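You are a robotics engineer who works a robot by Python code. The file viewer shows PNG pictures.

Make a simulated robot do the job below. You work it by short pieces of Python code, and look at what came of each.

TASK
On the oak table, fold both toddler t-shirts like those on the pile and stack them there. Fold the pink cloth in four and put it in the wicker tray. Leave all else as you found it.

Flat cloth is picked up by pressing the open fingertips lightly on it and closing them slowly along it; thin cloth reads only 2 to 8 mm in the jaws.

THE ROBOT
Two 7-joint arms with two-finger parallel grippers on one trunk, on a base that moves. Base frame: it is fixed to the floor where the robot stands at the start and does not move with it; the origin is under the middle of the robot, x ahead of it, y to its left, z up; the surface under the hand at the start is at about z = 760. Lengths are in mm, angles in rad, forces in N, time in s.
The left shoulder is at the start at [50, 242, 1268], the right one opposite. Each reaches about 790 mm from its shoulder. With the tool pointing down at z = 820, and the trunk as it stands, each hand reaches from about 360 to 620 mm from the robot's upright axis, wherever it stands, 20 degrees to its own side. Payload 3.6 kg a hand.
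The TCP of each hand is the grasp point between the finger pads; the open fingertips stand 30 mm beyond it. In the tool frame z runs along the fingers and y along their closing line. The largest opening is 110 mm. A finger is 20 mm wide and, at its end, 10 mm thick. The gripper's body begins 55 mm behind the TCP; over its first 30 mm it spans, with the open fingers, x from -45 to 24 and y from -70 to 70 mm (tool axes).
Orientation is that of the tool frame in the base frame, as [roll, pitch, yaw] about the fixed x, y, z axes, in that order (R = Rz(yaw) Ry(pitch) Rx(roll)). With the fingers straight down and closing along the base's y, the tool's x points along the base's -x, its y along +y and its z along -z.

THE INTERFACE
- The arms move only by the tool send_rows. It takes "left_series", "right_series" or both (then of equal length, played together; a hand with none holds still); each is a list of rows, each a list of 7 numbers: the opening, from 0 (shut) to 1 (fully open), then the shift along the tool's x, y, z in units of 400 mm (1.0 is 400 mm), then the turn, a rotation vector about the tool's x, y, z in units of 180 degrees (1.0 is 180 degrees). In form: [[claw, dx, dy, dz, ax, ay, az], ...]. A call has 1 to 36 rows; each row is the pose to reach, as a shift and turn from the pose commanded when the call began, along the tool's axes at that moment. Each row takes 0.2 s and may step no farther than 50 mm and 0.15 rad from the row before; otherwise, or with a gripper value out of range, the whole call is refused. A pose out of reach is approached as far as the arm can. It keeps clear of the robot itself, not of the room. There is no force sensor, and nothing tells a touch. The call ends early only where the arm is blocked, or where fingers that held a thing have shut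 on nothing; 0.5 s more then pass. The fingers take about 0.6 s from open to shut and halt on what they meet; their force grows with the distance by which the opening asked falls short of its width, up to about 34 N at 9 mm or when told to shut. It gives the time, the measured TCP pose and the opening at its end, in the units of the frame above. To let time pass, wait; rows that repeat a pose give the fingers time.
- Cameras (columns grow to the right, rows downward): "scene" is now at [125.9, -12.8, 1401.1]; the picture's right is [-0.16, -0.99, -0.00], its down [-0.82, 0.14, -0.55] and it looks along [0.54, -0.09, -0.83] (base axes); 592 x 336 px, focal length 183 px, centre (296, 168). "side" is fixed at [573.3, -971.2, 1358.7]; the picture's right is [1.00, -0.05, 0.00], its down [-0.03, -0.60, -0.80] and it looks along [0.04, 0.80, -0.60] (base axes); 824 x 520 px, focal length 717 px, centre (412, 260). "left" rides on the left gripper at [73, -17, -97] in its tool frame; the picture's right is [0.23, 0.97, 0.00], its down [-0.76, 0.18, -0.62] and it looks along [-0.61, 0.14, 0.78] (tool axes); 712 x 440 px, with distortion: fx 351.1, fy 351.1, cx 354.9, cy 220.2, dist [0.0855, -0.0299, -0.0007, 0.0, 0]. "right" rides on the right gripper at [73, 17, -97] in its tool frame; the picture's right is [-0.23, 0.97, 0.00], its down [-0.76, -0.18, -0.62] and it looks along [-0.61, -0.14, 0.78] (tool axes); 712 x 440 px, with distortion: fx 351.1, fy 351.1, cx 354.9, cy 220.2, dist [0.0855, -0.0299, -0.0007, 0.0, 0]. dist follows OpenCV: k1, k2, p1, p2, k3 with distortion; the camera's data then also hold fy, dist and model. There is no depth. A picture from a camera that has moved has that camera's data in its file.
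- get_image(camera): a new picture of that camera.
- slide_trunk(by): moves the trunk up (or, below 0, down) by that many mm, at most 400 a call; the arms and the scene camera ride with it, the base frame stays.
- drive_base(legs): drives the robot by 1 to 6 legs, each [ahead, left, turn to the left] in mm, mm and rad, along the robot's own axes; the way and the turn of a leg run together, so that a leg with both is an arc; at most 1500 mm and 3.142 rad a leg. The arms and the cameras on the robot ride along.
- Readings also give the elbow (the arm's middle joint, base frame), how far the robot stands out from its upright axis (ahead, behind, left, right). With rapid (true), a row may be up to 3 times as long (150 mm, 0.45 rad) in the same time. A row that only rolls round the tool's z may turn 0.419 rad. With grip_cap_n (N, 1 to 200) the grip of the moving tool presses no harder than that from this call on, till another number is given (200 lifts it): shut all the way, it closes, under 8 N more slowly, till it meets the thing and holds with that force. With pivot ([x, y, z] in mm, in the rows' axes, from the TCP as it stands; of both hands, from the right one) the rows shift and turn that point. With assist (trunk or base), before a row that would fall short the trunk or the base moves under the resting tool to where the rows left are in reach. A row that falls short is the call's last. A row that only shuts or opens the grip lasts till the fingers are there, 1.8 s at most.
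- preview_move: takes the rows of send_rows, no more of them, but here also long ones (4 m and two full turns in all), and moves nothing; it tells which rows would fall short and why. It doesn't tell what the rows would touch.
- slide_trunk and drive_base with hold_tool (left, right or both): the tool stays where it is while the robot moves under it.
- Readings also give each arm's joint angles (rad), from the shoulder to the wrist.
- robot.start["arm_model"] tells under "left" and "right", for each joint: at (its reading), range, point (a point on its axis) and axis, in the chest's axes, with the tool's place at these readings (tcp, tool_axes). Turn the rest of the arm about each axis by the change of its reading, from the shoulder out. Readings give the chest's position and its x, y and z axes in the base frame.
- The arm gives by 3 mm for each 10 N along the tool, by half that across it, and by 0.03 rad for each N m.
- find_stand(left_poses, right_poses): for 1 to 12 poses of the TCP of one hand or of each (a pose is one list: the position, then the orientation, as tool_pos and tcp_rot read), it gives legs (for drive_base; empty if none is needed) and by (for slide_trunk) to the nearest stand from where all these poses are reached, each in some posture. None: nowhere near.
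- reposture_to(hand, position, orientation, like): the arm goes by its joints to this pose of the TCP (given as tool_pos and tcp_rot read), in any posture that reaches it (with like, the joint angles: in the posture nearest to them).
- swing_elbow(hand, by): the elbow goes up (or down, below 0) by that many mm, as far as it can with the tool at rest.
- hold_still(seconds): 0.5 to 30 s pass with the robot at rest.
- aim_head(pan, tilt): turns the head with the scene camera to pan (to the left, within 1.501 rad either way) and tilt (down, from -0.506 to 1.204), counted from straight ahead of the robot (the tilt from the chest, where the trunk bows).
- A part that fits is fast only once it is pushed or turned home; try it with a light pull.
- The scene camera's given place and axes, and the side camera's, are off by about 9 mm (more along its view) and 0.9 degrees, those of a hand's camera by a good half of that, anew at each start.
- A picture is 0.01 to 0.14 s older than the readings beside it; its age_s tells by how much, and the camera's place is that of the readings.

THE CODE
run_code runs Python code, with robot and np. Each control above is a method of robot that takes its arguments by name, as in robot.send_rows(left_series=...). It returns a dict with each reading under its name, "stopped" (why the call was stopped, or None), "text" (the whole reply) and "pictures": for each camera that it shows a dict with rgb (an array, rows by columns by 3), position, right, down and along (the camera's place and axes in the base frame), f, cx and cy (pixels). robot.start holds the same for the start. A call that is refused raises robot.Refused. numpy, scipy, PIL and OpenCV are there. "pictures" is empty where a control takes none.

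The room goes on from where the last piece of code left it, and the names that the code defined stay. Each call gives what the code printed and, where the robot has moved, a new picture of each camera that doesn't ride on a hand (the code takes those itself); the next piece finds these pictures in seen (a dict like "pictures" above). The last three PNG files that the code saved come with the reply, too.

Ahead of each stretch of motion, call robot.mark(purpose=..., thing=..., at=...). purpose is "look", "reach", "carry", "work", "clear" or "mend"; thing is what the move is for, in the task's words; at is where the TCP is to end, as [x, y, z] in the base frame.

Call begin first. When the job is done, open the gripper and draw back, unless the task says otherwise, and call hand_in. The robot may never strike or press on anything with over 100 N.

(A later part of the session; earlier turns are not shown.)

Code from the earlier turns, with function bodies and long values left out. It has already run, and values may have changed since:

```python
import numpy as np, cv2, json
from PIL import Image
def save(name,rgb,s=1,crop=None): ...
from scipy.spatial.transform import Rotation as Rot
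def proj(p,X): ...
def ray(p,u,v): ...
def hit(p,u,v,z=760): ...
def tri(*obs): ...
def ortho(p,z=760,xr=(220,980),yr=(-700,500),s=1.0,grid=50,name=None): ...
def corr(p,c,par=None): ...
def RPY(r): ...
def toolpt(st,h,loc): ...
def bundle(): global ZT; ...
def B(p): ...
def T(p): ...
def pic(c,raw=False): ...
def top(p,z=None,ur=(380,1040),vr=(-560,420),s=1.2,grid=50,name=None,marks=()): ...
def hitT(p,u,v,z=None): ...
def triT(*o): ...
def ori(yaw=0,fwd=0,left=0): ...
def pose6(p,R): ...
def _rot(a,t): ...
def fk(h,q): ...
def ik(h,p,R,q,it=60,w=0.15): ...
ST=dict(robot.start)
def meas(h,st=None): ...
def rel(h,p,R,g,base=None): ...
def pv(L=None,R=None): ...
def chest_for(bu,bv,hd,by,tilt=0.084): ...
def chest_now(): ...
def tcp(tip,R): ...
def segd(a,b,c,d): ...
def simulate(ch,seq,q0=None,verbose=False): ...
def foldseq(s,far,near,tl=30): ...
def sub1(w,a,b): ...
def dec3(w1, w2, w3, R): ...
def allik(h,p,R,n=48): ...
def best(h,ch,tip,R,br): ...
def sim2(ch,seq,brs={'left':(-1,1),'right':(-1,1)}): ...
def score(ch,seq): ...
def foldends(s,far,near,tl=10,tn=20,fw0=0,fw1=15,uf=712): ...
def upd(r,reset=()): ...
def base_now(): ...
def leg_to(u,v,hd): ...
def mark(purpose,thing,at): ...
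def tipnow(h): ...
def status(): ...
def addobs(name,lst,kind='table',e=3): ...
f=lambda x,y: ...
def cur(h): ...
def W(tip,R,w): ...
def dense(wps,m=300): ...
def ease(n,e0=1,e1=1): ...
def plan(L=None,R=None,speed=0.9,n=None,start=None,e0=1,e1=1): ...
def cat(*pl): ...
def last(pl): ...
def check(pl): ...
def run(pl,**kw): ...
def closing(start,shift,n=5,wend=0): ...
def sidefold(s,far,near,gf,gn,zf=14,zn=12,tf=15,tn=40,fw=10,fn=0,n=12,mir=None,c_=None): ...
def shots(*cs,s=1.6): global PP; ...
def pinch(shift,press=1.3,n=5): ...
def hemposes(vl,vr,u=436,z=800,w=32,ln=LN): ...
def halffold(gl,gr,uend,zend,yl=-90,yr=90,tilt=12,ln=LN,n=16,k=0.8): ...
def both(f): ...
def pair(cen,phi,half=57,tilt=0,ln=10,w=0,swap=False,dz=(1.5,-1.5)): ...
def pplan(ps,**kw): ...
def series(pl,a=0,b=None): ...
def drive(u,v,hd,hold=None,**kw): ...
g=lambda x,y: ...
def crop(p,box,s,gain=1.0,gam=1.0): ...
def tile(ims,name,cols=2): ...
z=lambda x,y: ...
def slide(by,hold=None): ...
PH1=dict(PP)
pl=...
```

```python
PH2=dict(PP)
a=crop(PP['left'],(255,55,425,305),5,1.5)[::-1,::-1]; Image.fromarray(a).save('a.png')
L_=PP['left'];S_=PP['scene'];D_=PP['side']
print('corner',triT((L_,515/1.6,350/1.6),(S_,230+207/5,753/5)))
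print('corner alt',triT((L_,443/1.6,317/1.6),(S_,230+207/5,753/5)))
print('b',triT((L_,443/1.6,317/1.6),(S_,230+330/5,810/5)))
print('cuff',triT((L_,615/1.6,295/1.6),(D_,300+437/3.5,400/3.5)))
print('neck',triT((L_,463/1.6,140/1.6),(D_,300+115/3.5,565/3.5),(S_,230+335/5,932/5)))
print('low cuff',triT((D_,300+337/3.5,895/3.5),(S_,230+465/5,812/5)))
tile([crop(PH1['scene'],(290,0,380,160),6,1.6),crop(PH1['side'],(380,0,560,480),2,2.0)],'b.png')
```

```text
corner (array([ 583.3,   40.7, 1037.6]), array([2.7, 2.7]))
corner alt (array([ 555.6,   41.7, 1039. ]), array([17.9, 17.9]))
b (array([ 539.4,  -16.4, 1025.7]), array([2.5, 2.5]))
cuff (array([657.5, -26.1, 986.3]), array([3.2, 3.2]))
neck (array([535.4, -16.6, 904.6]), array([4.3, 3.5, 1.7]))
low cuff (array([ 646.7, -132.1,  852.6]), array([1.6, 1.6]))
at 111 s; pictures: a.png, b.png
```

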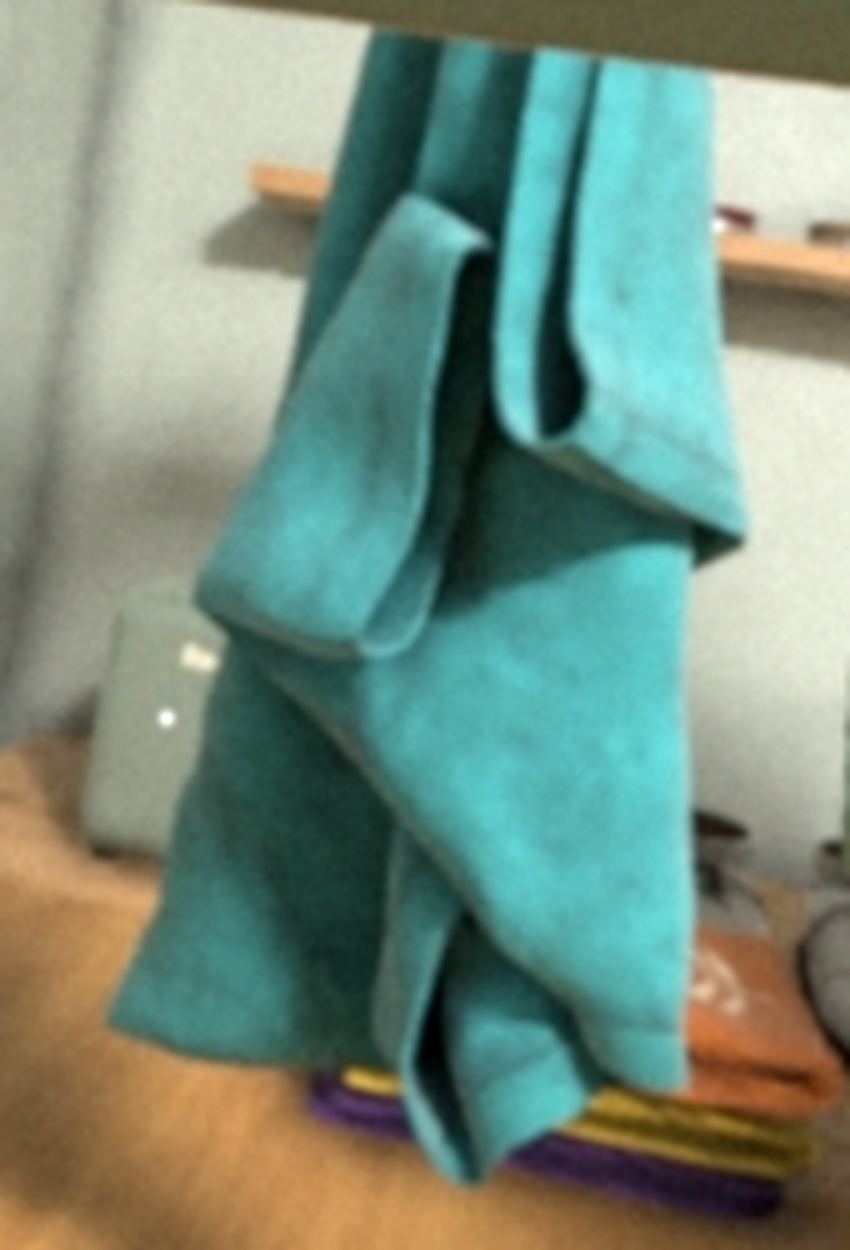

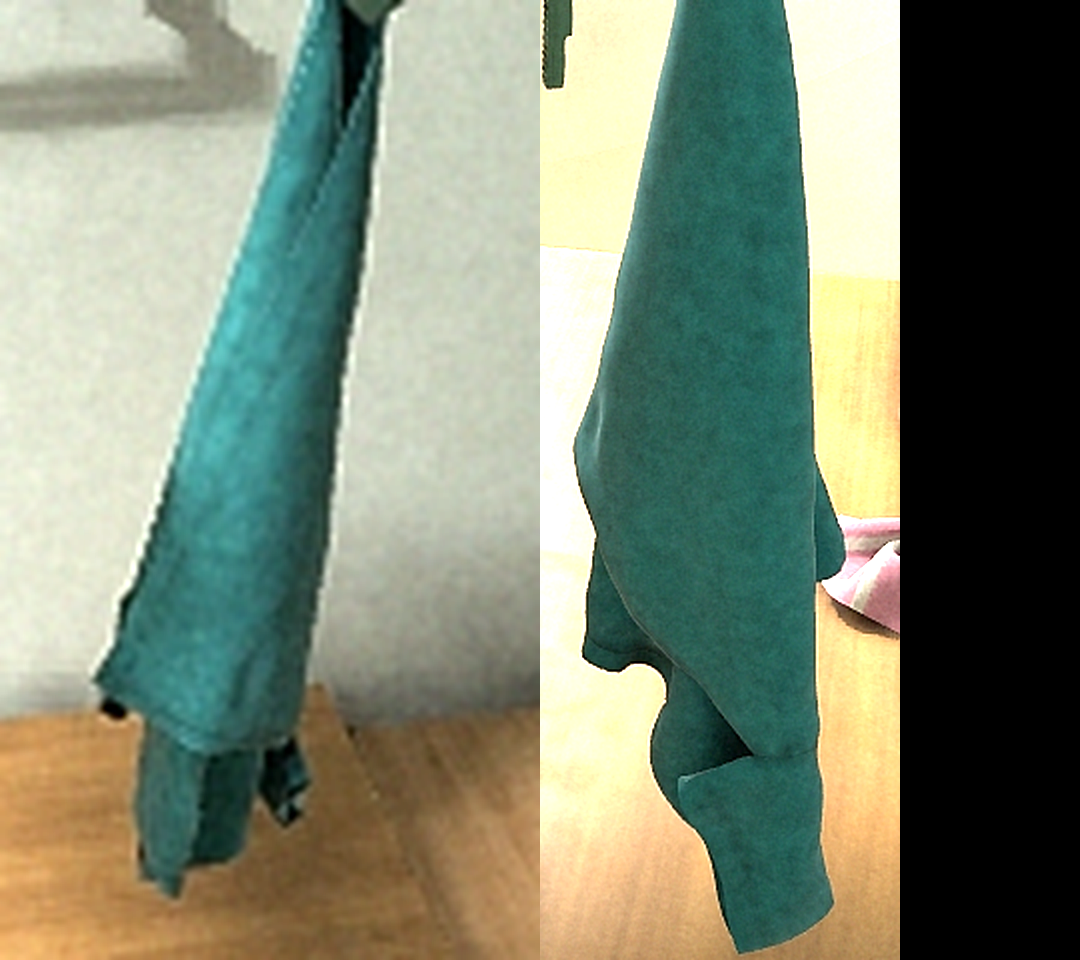

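```python
def Rz(a): return Rot.from_euler('z',a,degrees=True).as_matrix()
Rg=Rz(-20)@ori(-90,0,-80)
pl=plan(L=[W((608,115,1058),Rg,50)],speed=0.8)
mark('reach','teal t-shirt, second hem corner',(583,50,1050))
if check(pl) and run(pl):
    status(); shots('left'); PH3=dict(PP)
    Image.fromarray(crop(PP['left'],(200,0,520,320),3.5,1.4)[::-1,::-1]).save('b.png'); Image.fromarray(crop(PP['scene'],(210,40,350,200),6,1.5)).save('c.png')
```

```text
[7 rows] every row is in reach
t 112.9 base [155.6  36.7  -0. ] chest [ 186.   37. 1269.] tilt 0.084 trunk [-382.0, 381.0]
 left: tip [ 608.1  113.9 1058.2] off [-0.  -1.1  0.2] ang 0.2 w 49.6 q [ 0.92  0.61 -0.88  1.34  2.86 -1.7  -0.98] el [ 418.  437. 1101.]
 right: tip [ 604.8  -18.3 1301.8] off [-0.  -0.6 -0.2] ang 0.0 w 1.7 q [ 1.59  0.73 -0.88  2.09  1.99 -1.54  0.26] el [ 453. -397. 1270.]
at 113 s; pictures: scene, side, a.png, b.png, c.png
```

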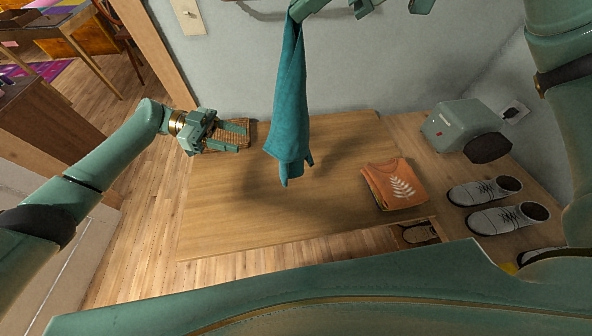

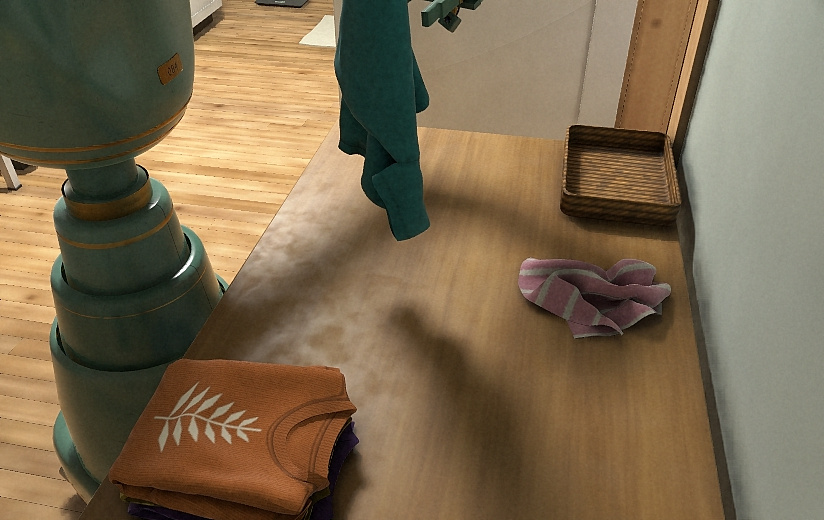

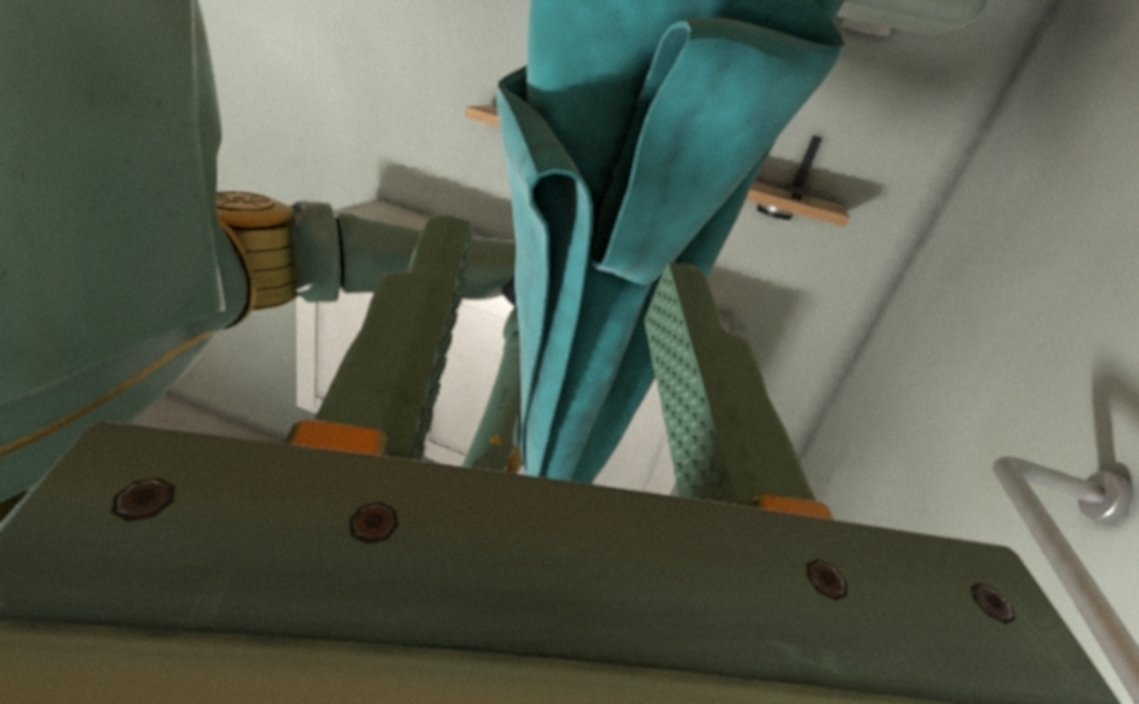

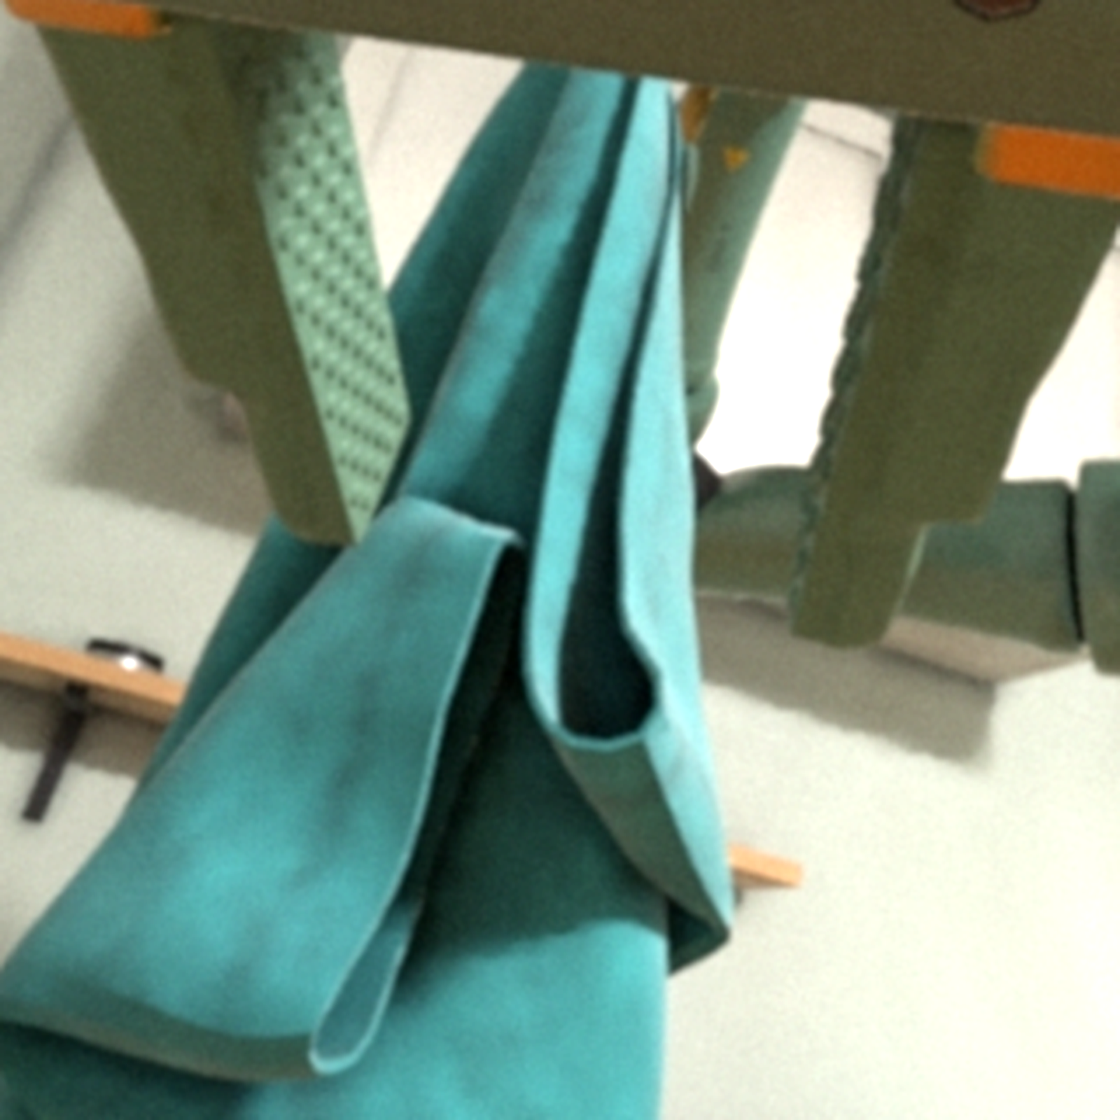

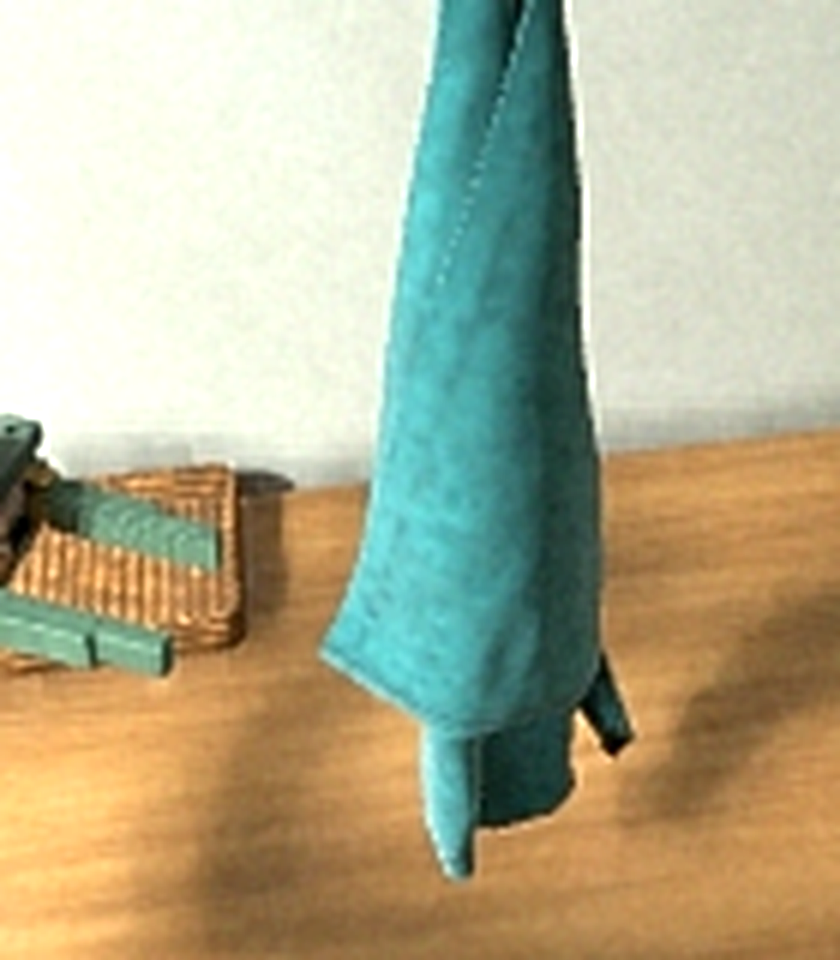

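```python
shots('left')
L_=PP['left'];S_=PP['scene']
print(np.abs(PP['left']['rgb'].astype(float)-PH3['left']['rgb']).mean())
print('corner',triT((PH3['left'],560/1.6,173/1.6),(PH3['scene'],210+320/6,40+657/6)))
print('corner LL',triT((PH3['left'],560/1.6,173/1.6),(PH2['left'],506/1.6,345/1.6)))
print('cuff top LL',triT((PH3['left'],597/1.6,265/1.6),(PH2['left'],524/1.6,411/1.6)))
print('cuff low LL',triT((PH3['left'],680/1.6,22/1.6),(PH2['left'],557/1.6,278/1.6)))
print('bend',triT((PH3['left'],500/1.6,83/1.6),(PH3['scene'],210+470/6,40+735/6)))
Image.fromarray(crop(PP['scene'],(210,40,350,200),6,1.5)).save('c.png')
```

```text
10.895593930881851
corner (array([ 583.8,   60.1, 1043.7]), array([1.5, 1.5]))
corner LL (array([ 581.6,   57.1, 1041.5]), array([4.5, 4.5]))
cuff top LL (array([ 599.2,   37.4, 1076.5]), array([3.2, 3.2]))
cuff low LL (array([605.2,  25.7, 992. ]), array([1.7, 1.7]))
bend (array([ 538.2,    3.7, 1029.4]), array([3., 3.]))
at 115 s; pictures: a.png, c.png
```

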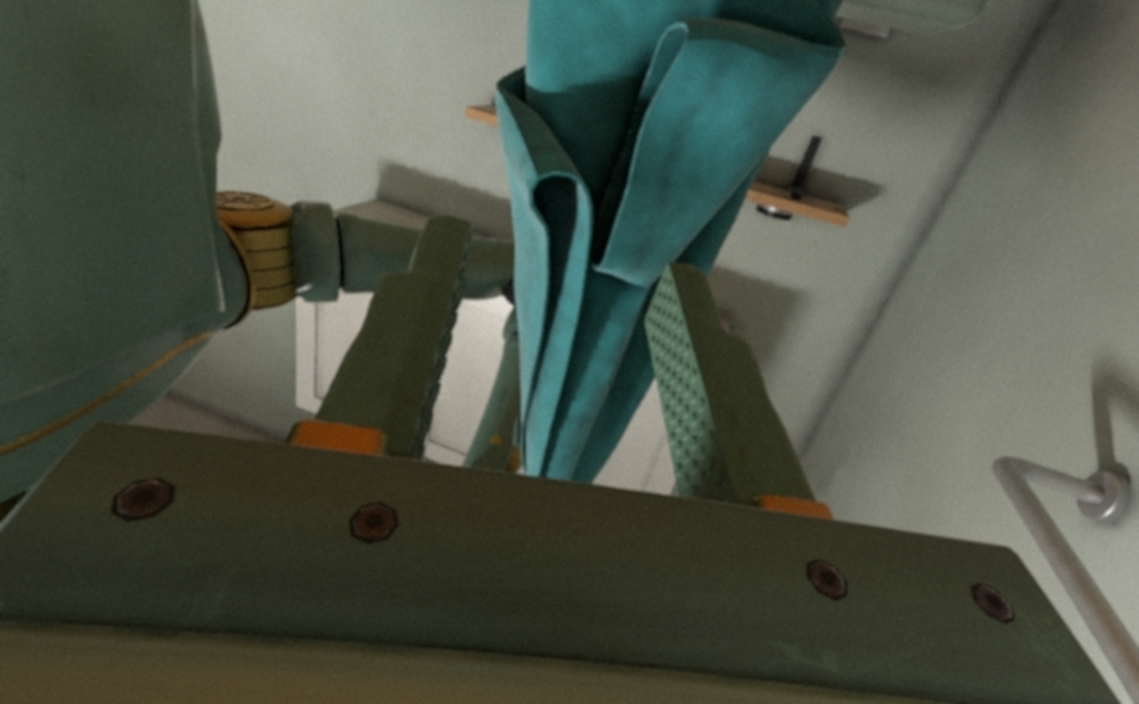

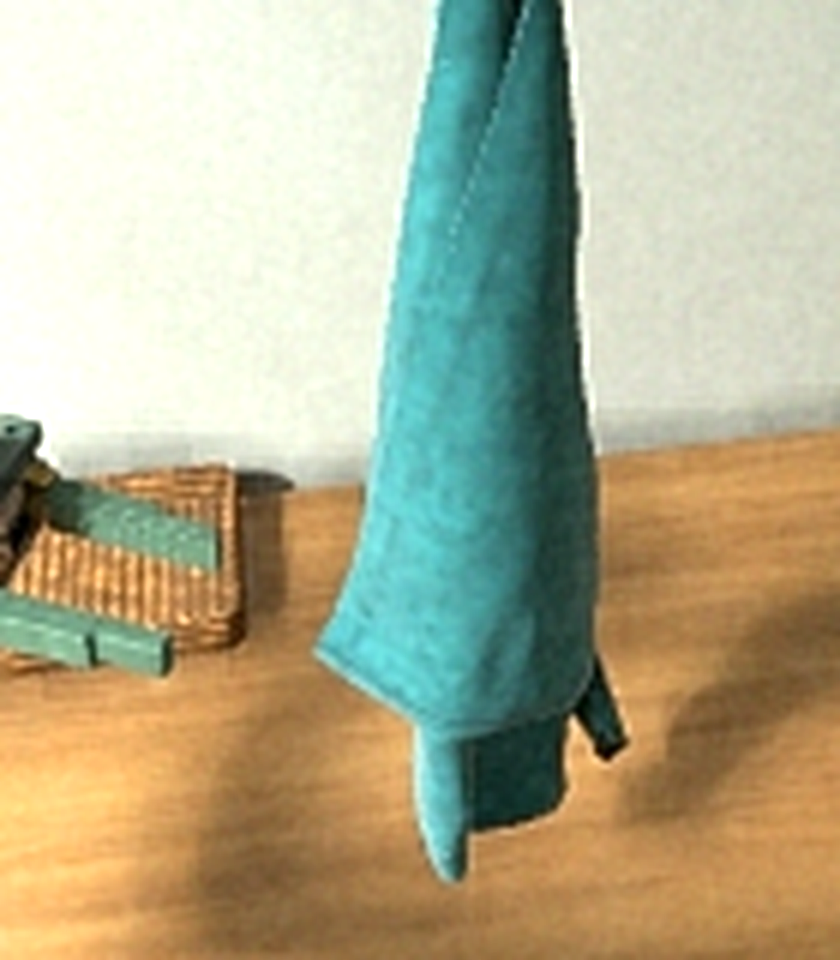

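```python
Rg=Rz(-20)@ori(-90,0,-78)
pl=plan(L=[W((588,78,1059),Rg,38),W((571,40,1055),Rg,36)],speed=0.45)
if check(pl) and run(pl):
    PA={'left':pic('left')}
    run({'left':[W((571,40,1055),Rg,16),W((571,40,1055),Rg,0)]})
    status(); shots('left'); save('b.png',PA['left']['rgb'],1.6); Image.fromarray(crop(PP['scene'],(210,40,350,200),6,1.5)).save('c.png')
```

```text
[6 rows] every row is in reach
t 117.9 base [155.6  36.7  -0. ] chest [ 186.   37. 1269.] tilt 0.084 trunk [-382.0, 381.0]
 left: tip [ 571.2   39.6 1055.2] off [ 0.1 -0.4  0.2] ang 0.2 w 0.0 q [ 0.81  0.5  -0.82  1.55  2.57 -1.52 -0.87] el [ 410.  409. 1069.]
 right: tip [ 605.   -18.5 1301.8] off [ 0.1 -0.8 -0.2] ang 0.0 w 1.7 q [ 1.59  0.73 -0.88  2.09  1.99 -1.54  0.26] el [ 453. -397. 1270.]
at 118 s; pictures: scene, side, a.png, b.png, c.png
```

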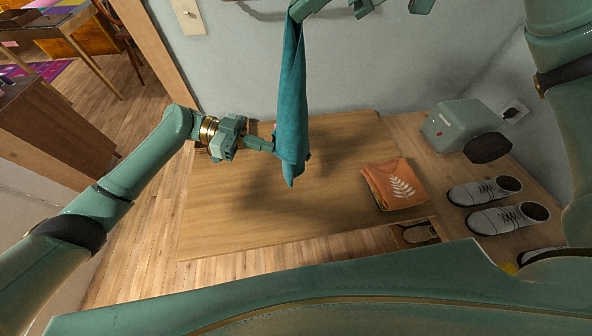

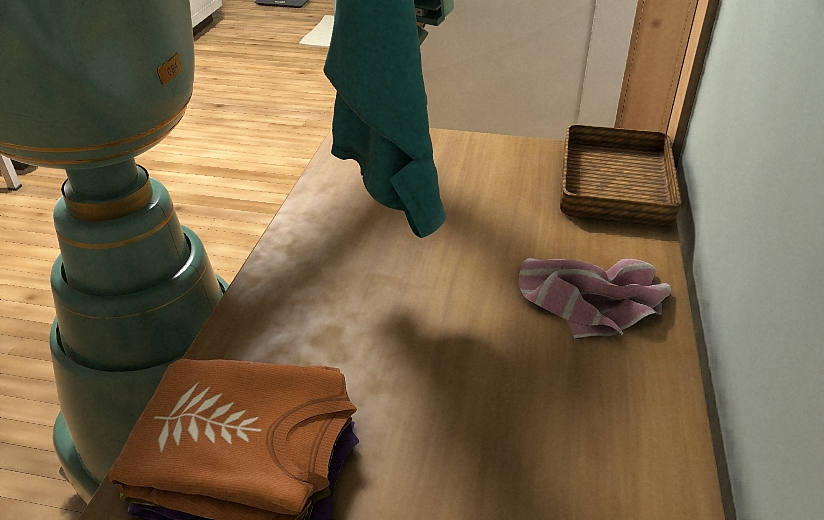

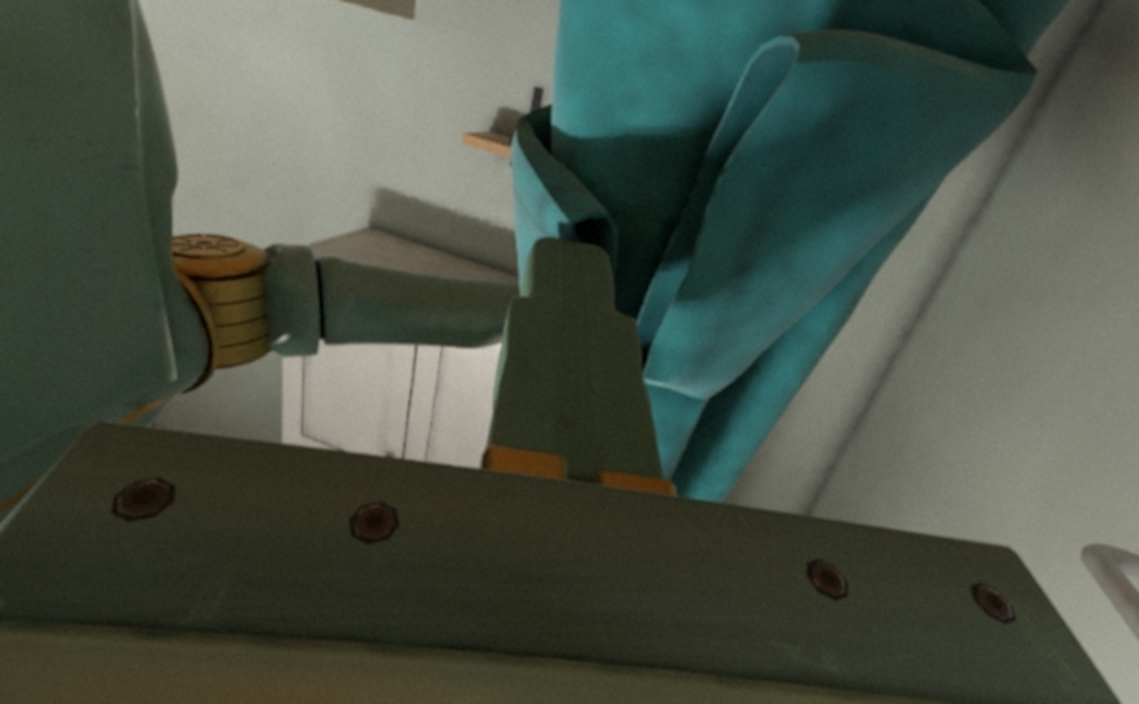

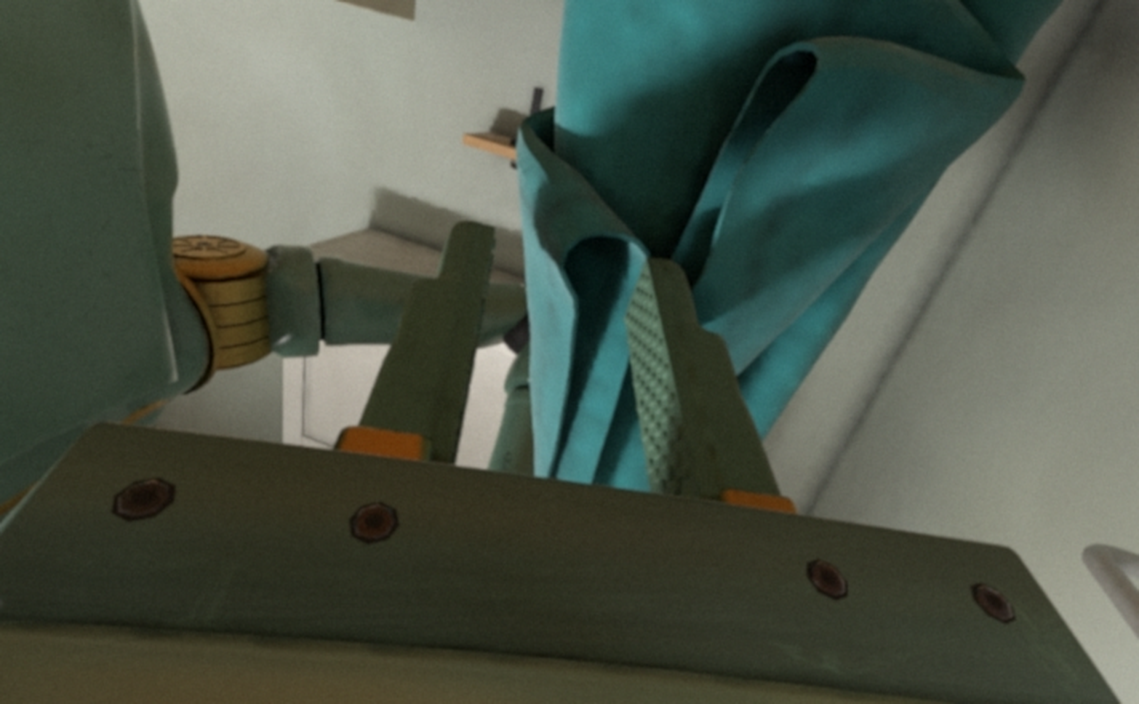

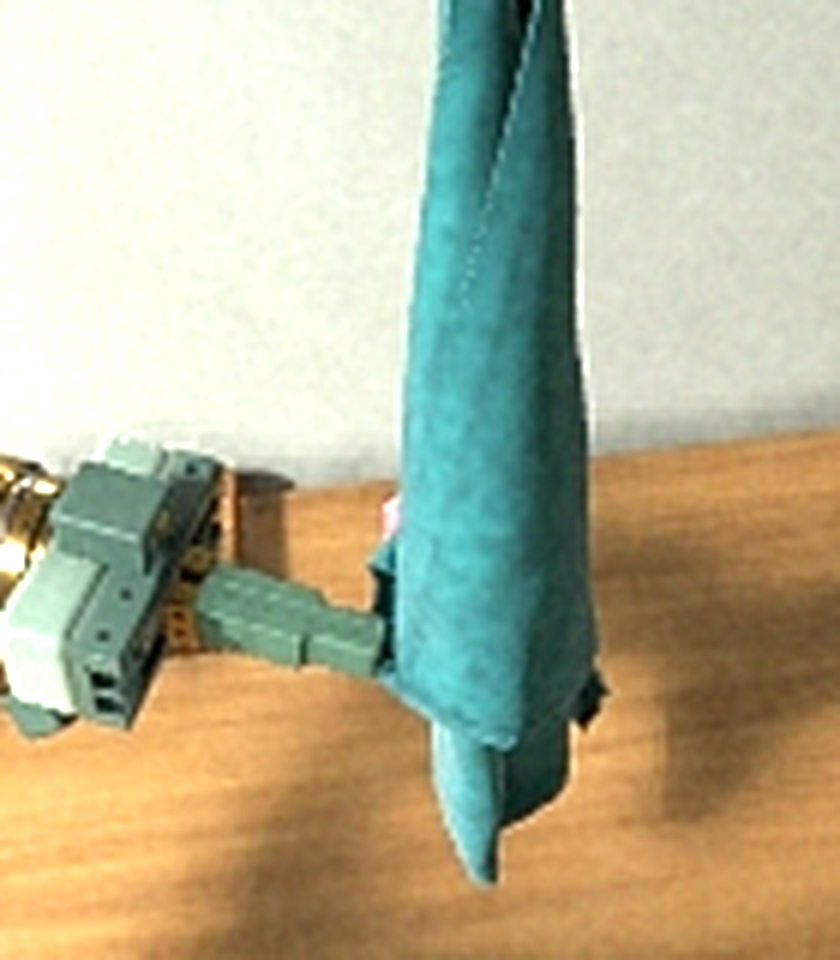

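```python
mark('mend','teal t-shirt, second hem corner',(585,115,1060))
Rg=Rz(-10)@ori(-90,0,-78)
pl=plan(L=[W((580,65,1057),Rz(-17)@ori(-90,0,-78),14),W((590,105,1060),Rg,46)],speed=0.5)
if check(pl) and run(pl):
    robot.hold_still(seconds=0.8)
    status(); shots('left'); PH4=dict(PP)
    Image.fromarray(crop(PP['left'],(200,0,520,320),3.5,1.4)[::-1,::-1]).save('b.png'); Image.fromarray(crop(PP['scene'],(210,40,350,200),6,1.5)).save('c.png')
```

```text
[4 rows] every row is in reach
t 119.5 base [155.6  36.7  -0. ] chest [ 186.   37. 1269.] tilt 0.084 trunk [-382.0, 381.0]
 left: tip [ 590.2  104.  1060.4] off [ 0.3 -1.   0.5] ang 0.2 w 46.0 q [ 0.72  0.67 -0.7   1.64  2.57 -1.44 -0.88] el [ 376.  456. 1075.]
 right: tip [ 605.   -18.7 1301.7] off [ 0.2 -1.  -0.3] ang 0.0 w 1.7 q [ 1.59  0.73 -0.88  2.09  1.99 -1.54  0.26] el [ 453. -397. 1270.]
at 121 s; pictures: scene, side, a.png, b.png, c.png
```

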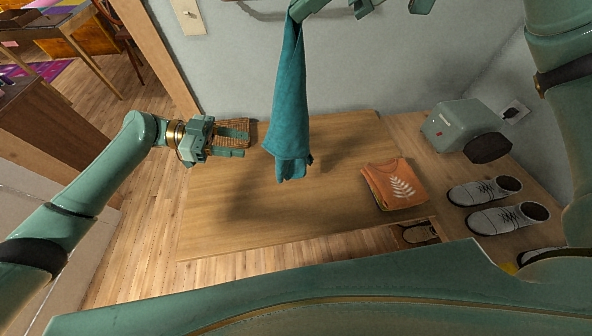

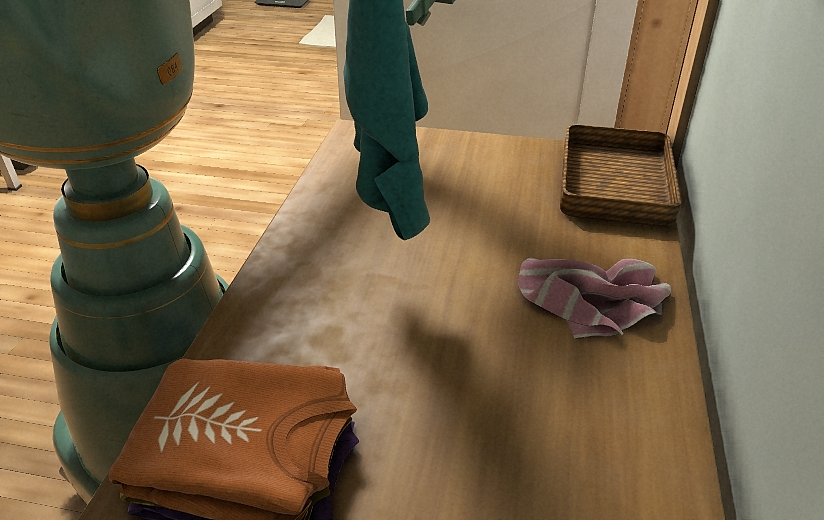

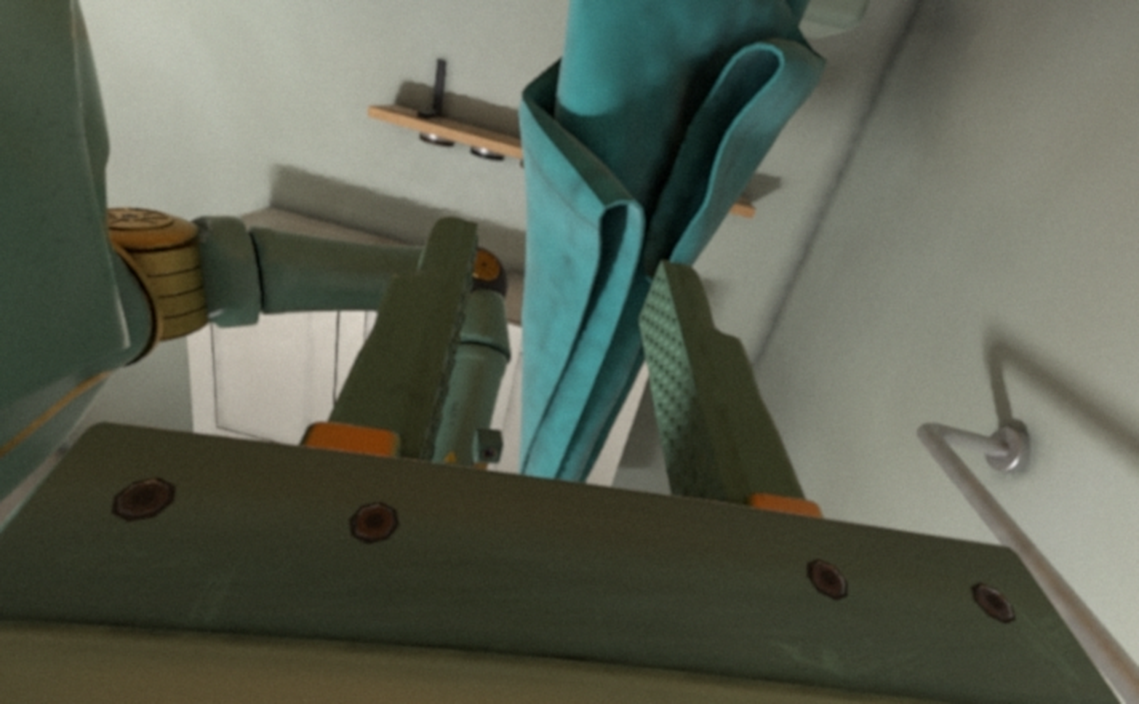

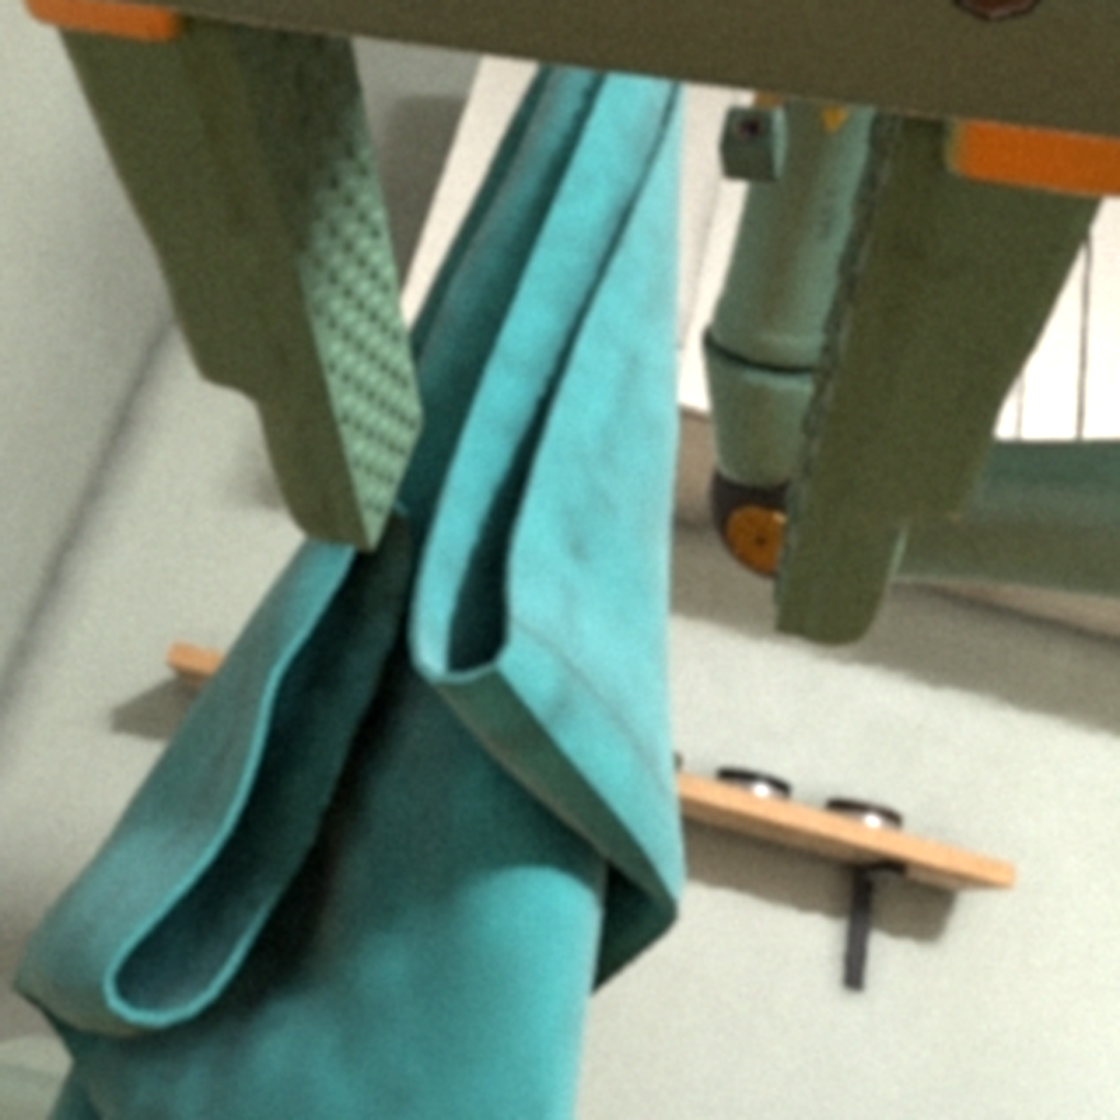

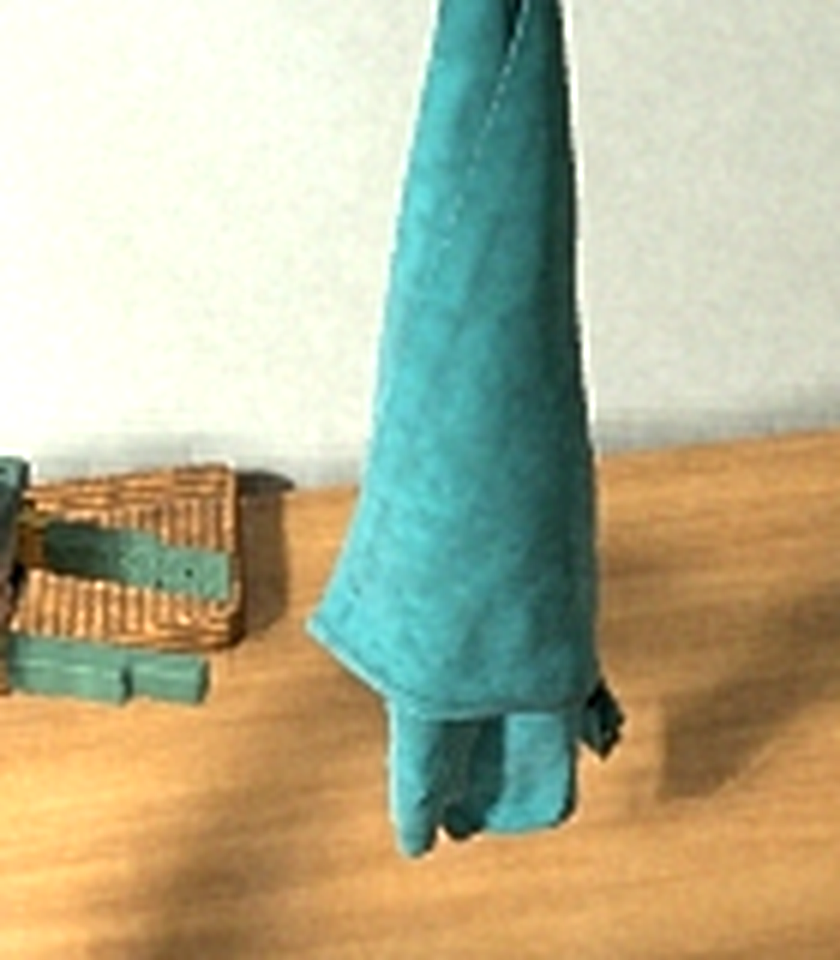

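```python
shots('left'); PH5=dict(PP)
print('corner before',triT((PH4['left'],620/1.6,204/1.6),(PH4['scene'],210+307/6,40+628/6)))
Image.fromarray(crop(PP['scene'],(210,40,350,200),6,1.5)).save('c.png')
```

```text
corner before (array([ 597.9,   64.5, 1045.8]), array([0.8, 0.8]))
at 121 s; pictures: a.png, c.png
```

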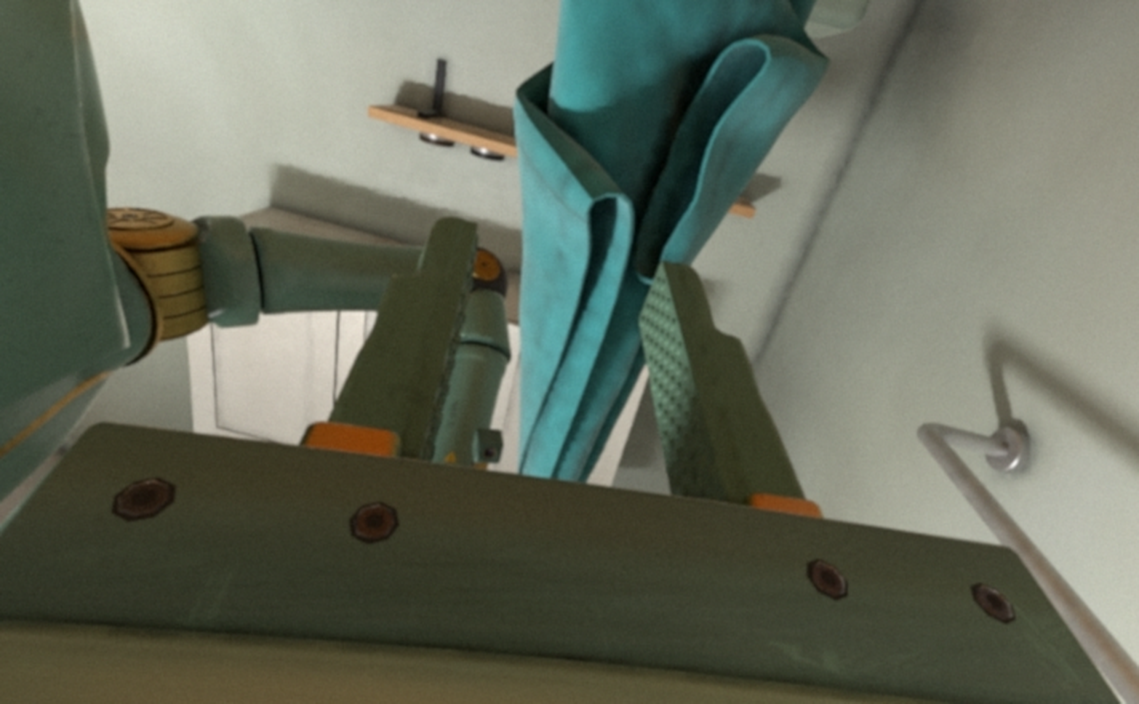

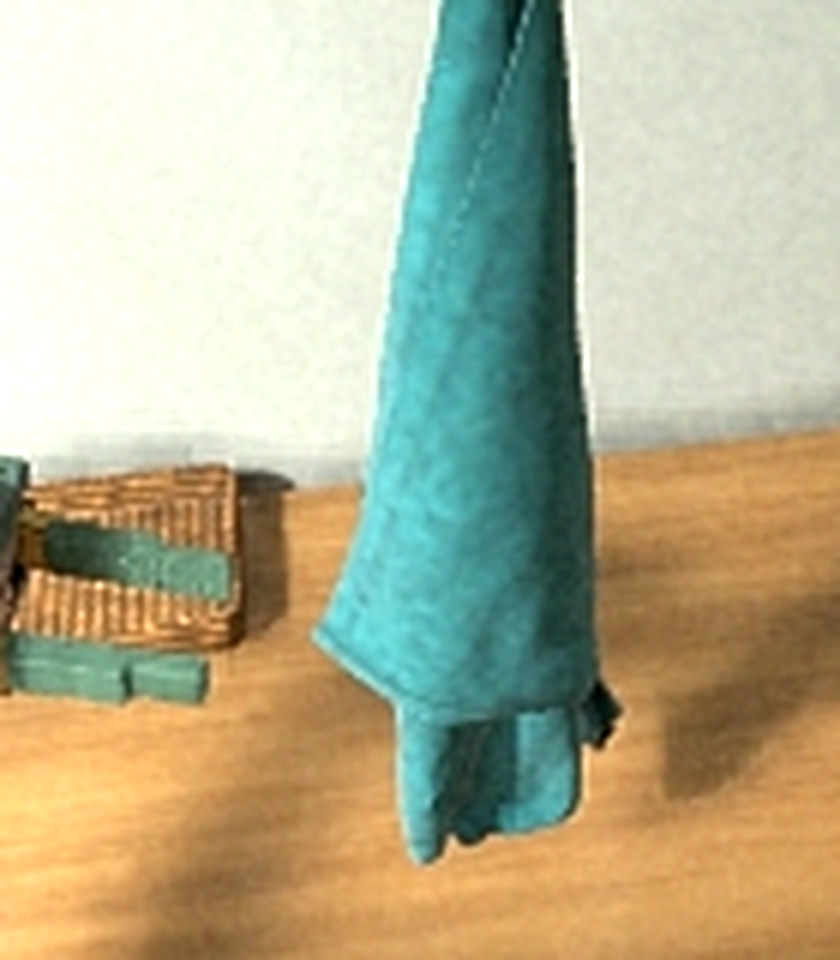

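```python
for y in (-28,28): print((proj(PP['scene'],toolpt(ST,'left',(0,y,30)))-[210,40])*6)
print('corner',triT((PH5['left'],609/1.6,197/1.6),(PH5['scene'],210+313/6,40+636/6)))
print('bend',triT((PH5['left'],517/1.6,95/1.6),(PH5['scene'],210+450/6,40+716/6)))
```

```text
[192.59627059 683.50614165]
[215.61743553 578.70658355]
corner (array([ 593.9,   62.3, 1044.9]), array([0.9, 0.9]))
bend (array([ 551.6,    9.9, 1027.7]), array([1.9, 1.9]))
at 121 s; pictures: none, as the robot has not moved
```

```python
Rg=Rz(-12)@ori(-90,0,-78)
pl={'left':[W((591,88,1060),Rg,52),W((589,66,1058),Rg,52),W((586,48,1056),Rg,50),W((585,44,1056),Rg,34),W((585,44,1056),Rg,14),W((585,44,1056),Rg,0)]}
if check(pl) and run(pl):
    status(); shots('left'); Image.fromarray(crop(PP['scene'],(210,40,350,200),6,1.5)).save('c.png')
```

```text
[6 rows] every row is in reach
t 123.1 base [155.6  36.7  -0. ] chest [ 186.   37. 1269.] tilt 0.084 trunk [-382.0, 381.0]
 left: tip [ 585.3   43.  1055.7] off [ 0.3 -1.  -0.3] ang 0.1 w 1.7 q [ 0.75  0.53 -0.76  1.62  2.45 -1.37 -0.85] el [ 395.  419. 1062.]
 right: tip [ 605.   -18.6 1301.7] off [ 0.1 -0.9 -0.3] ang 0.0 w 1.7 q [ 1.59  0.73 -0.88  2.09  1.99 -1.54  0.26] el [ 453. -397. 1270.]
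at 123 s; pictures: scene, side, a.png, c.png
```

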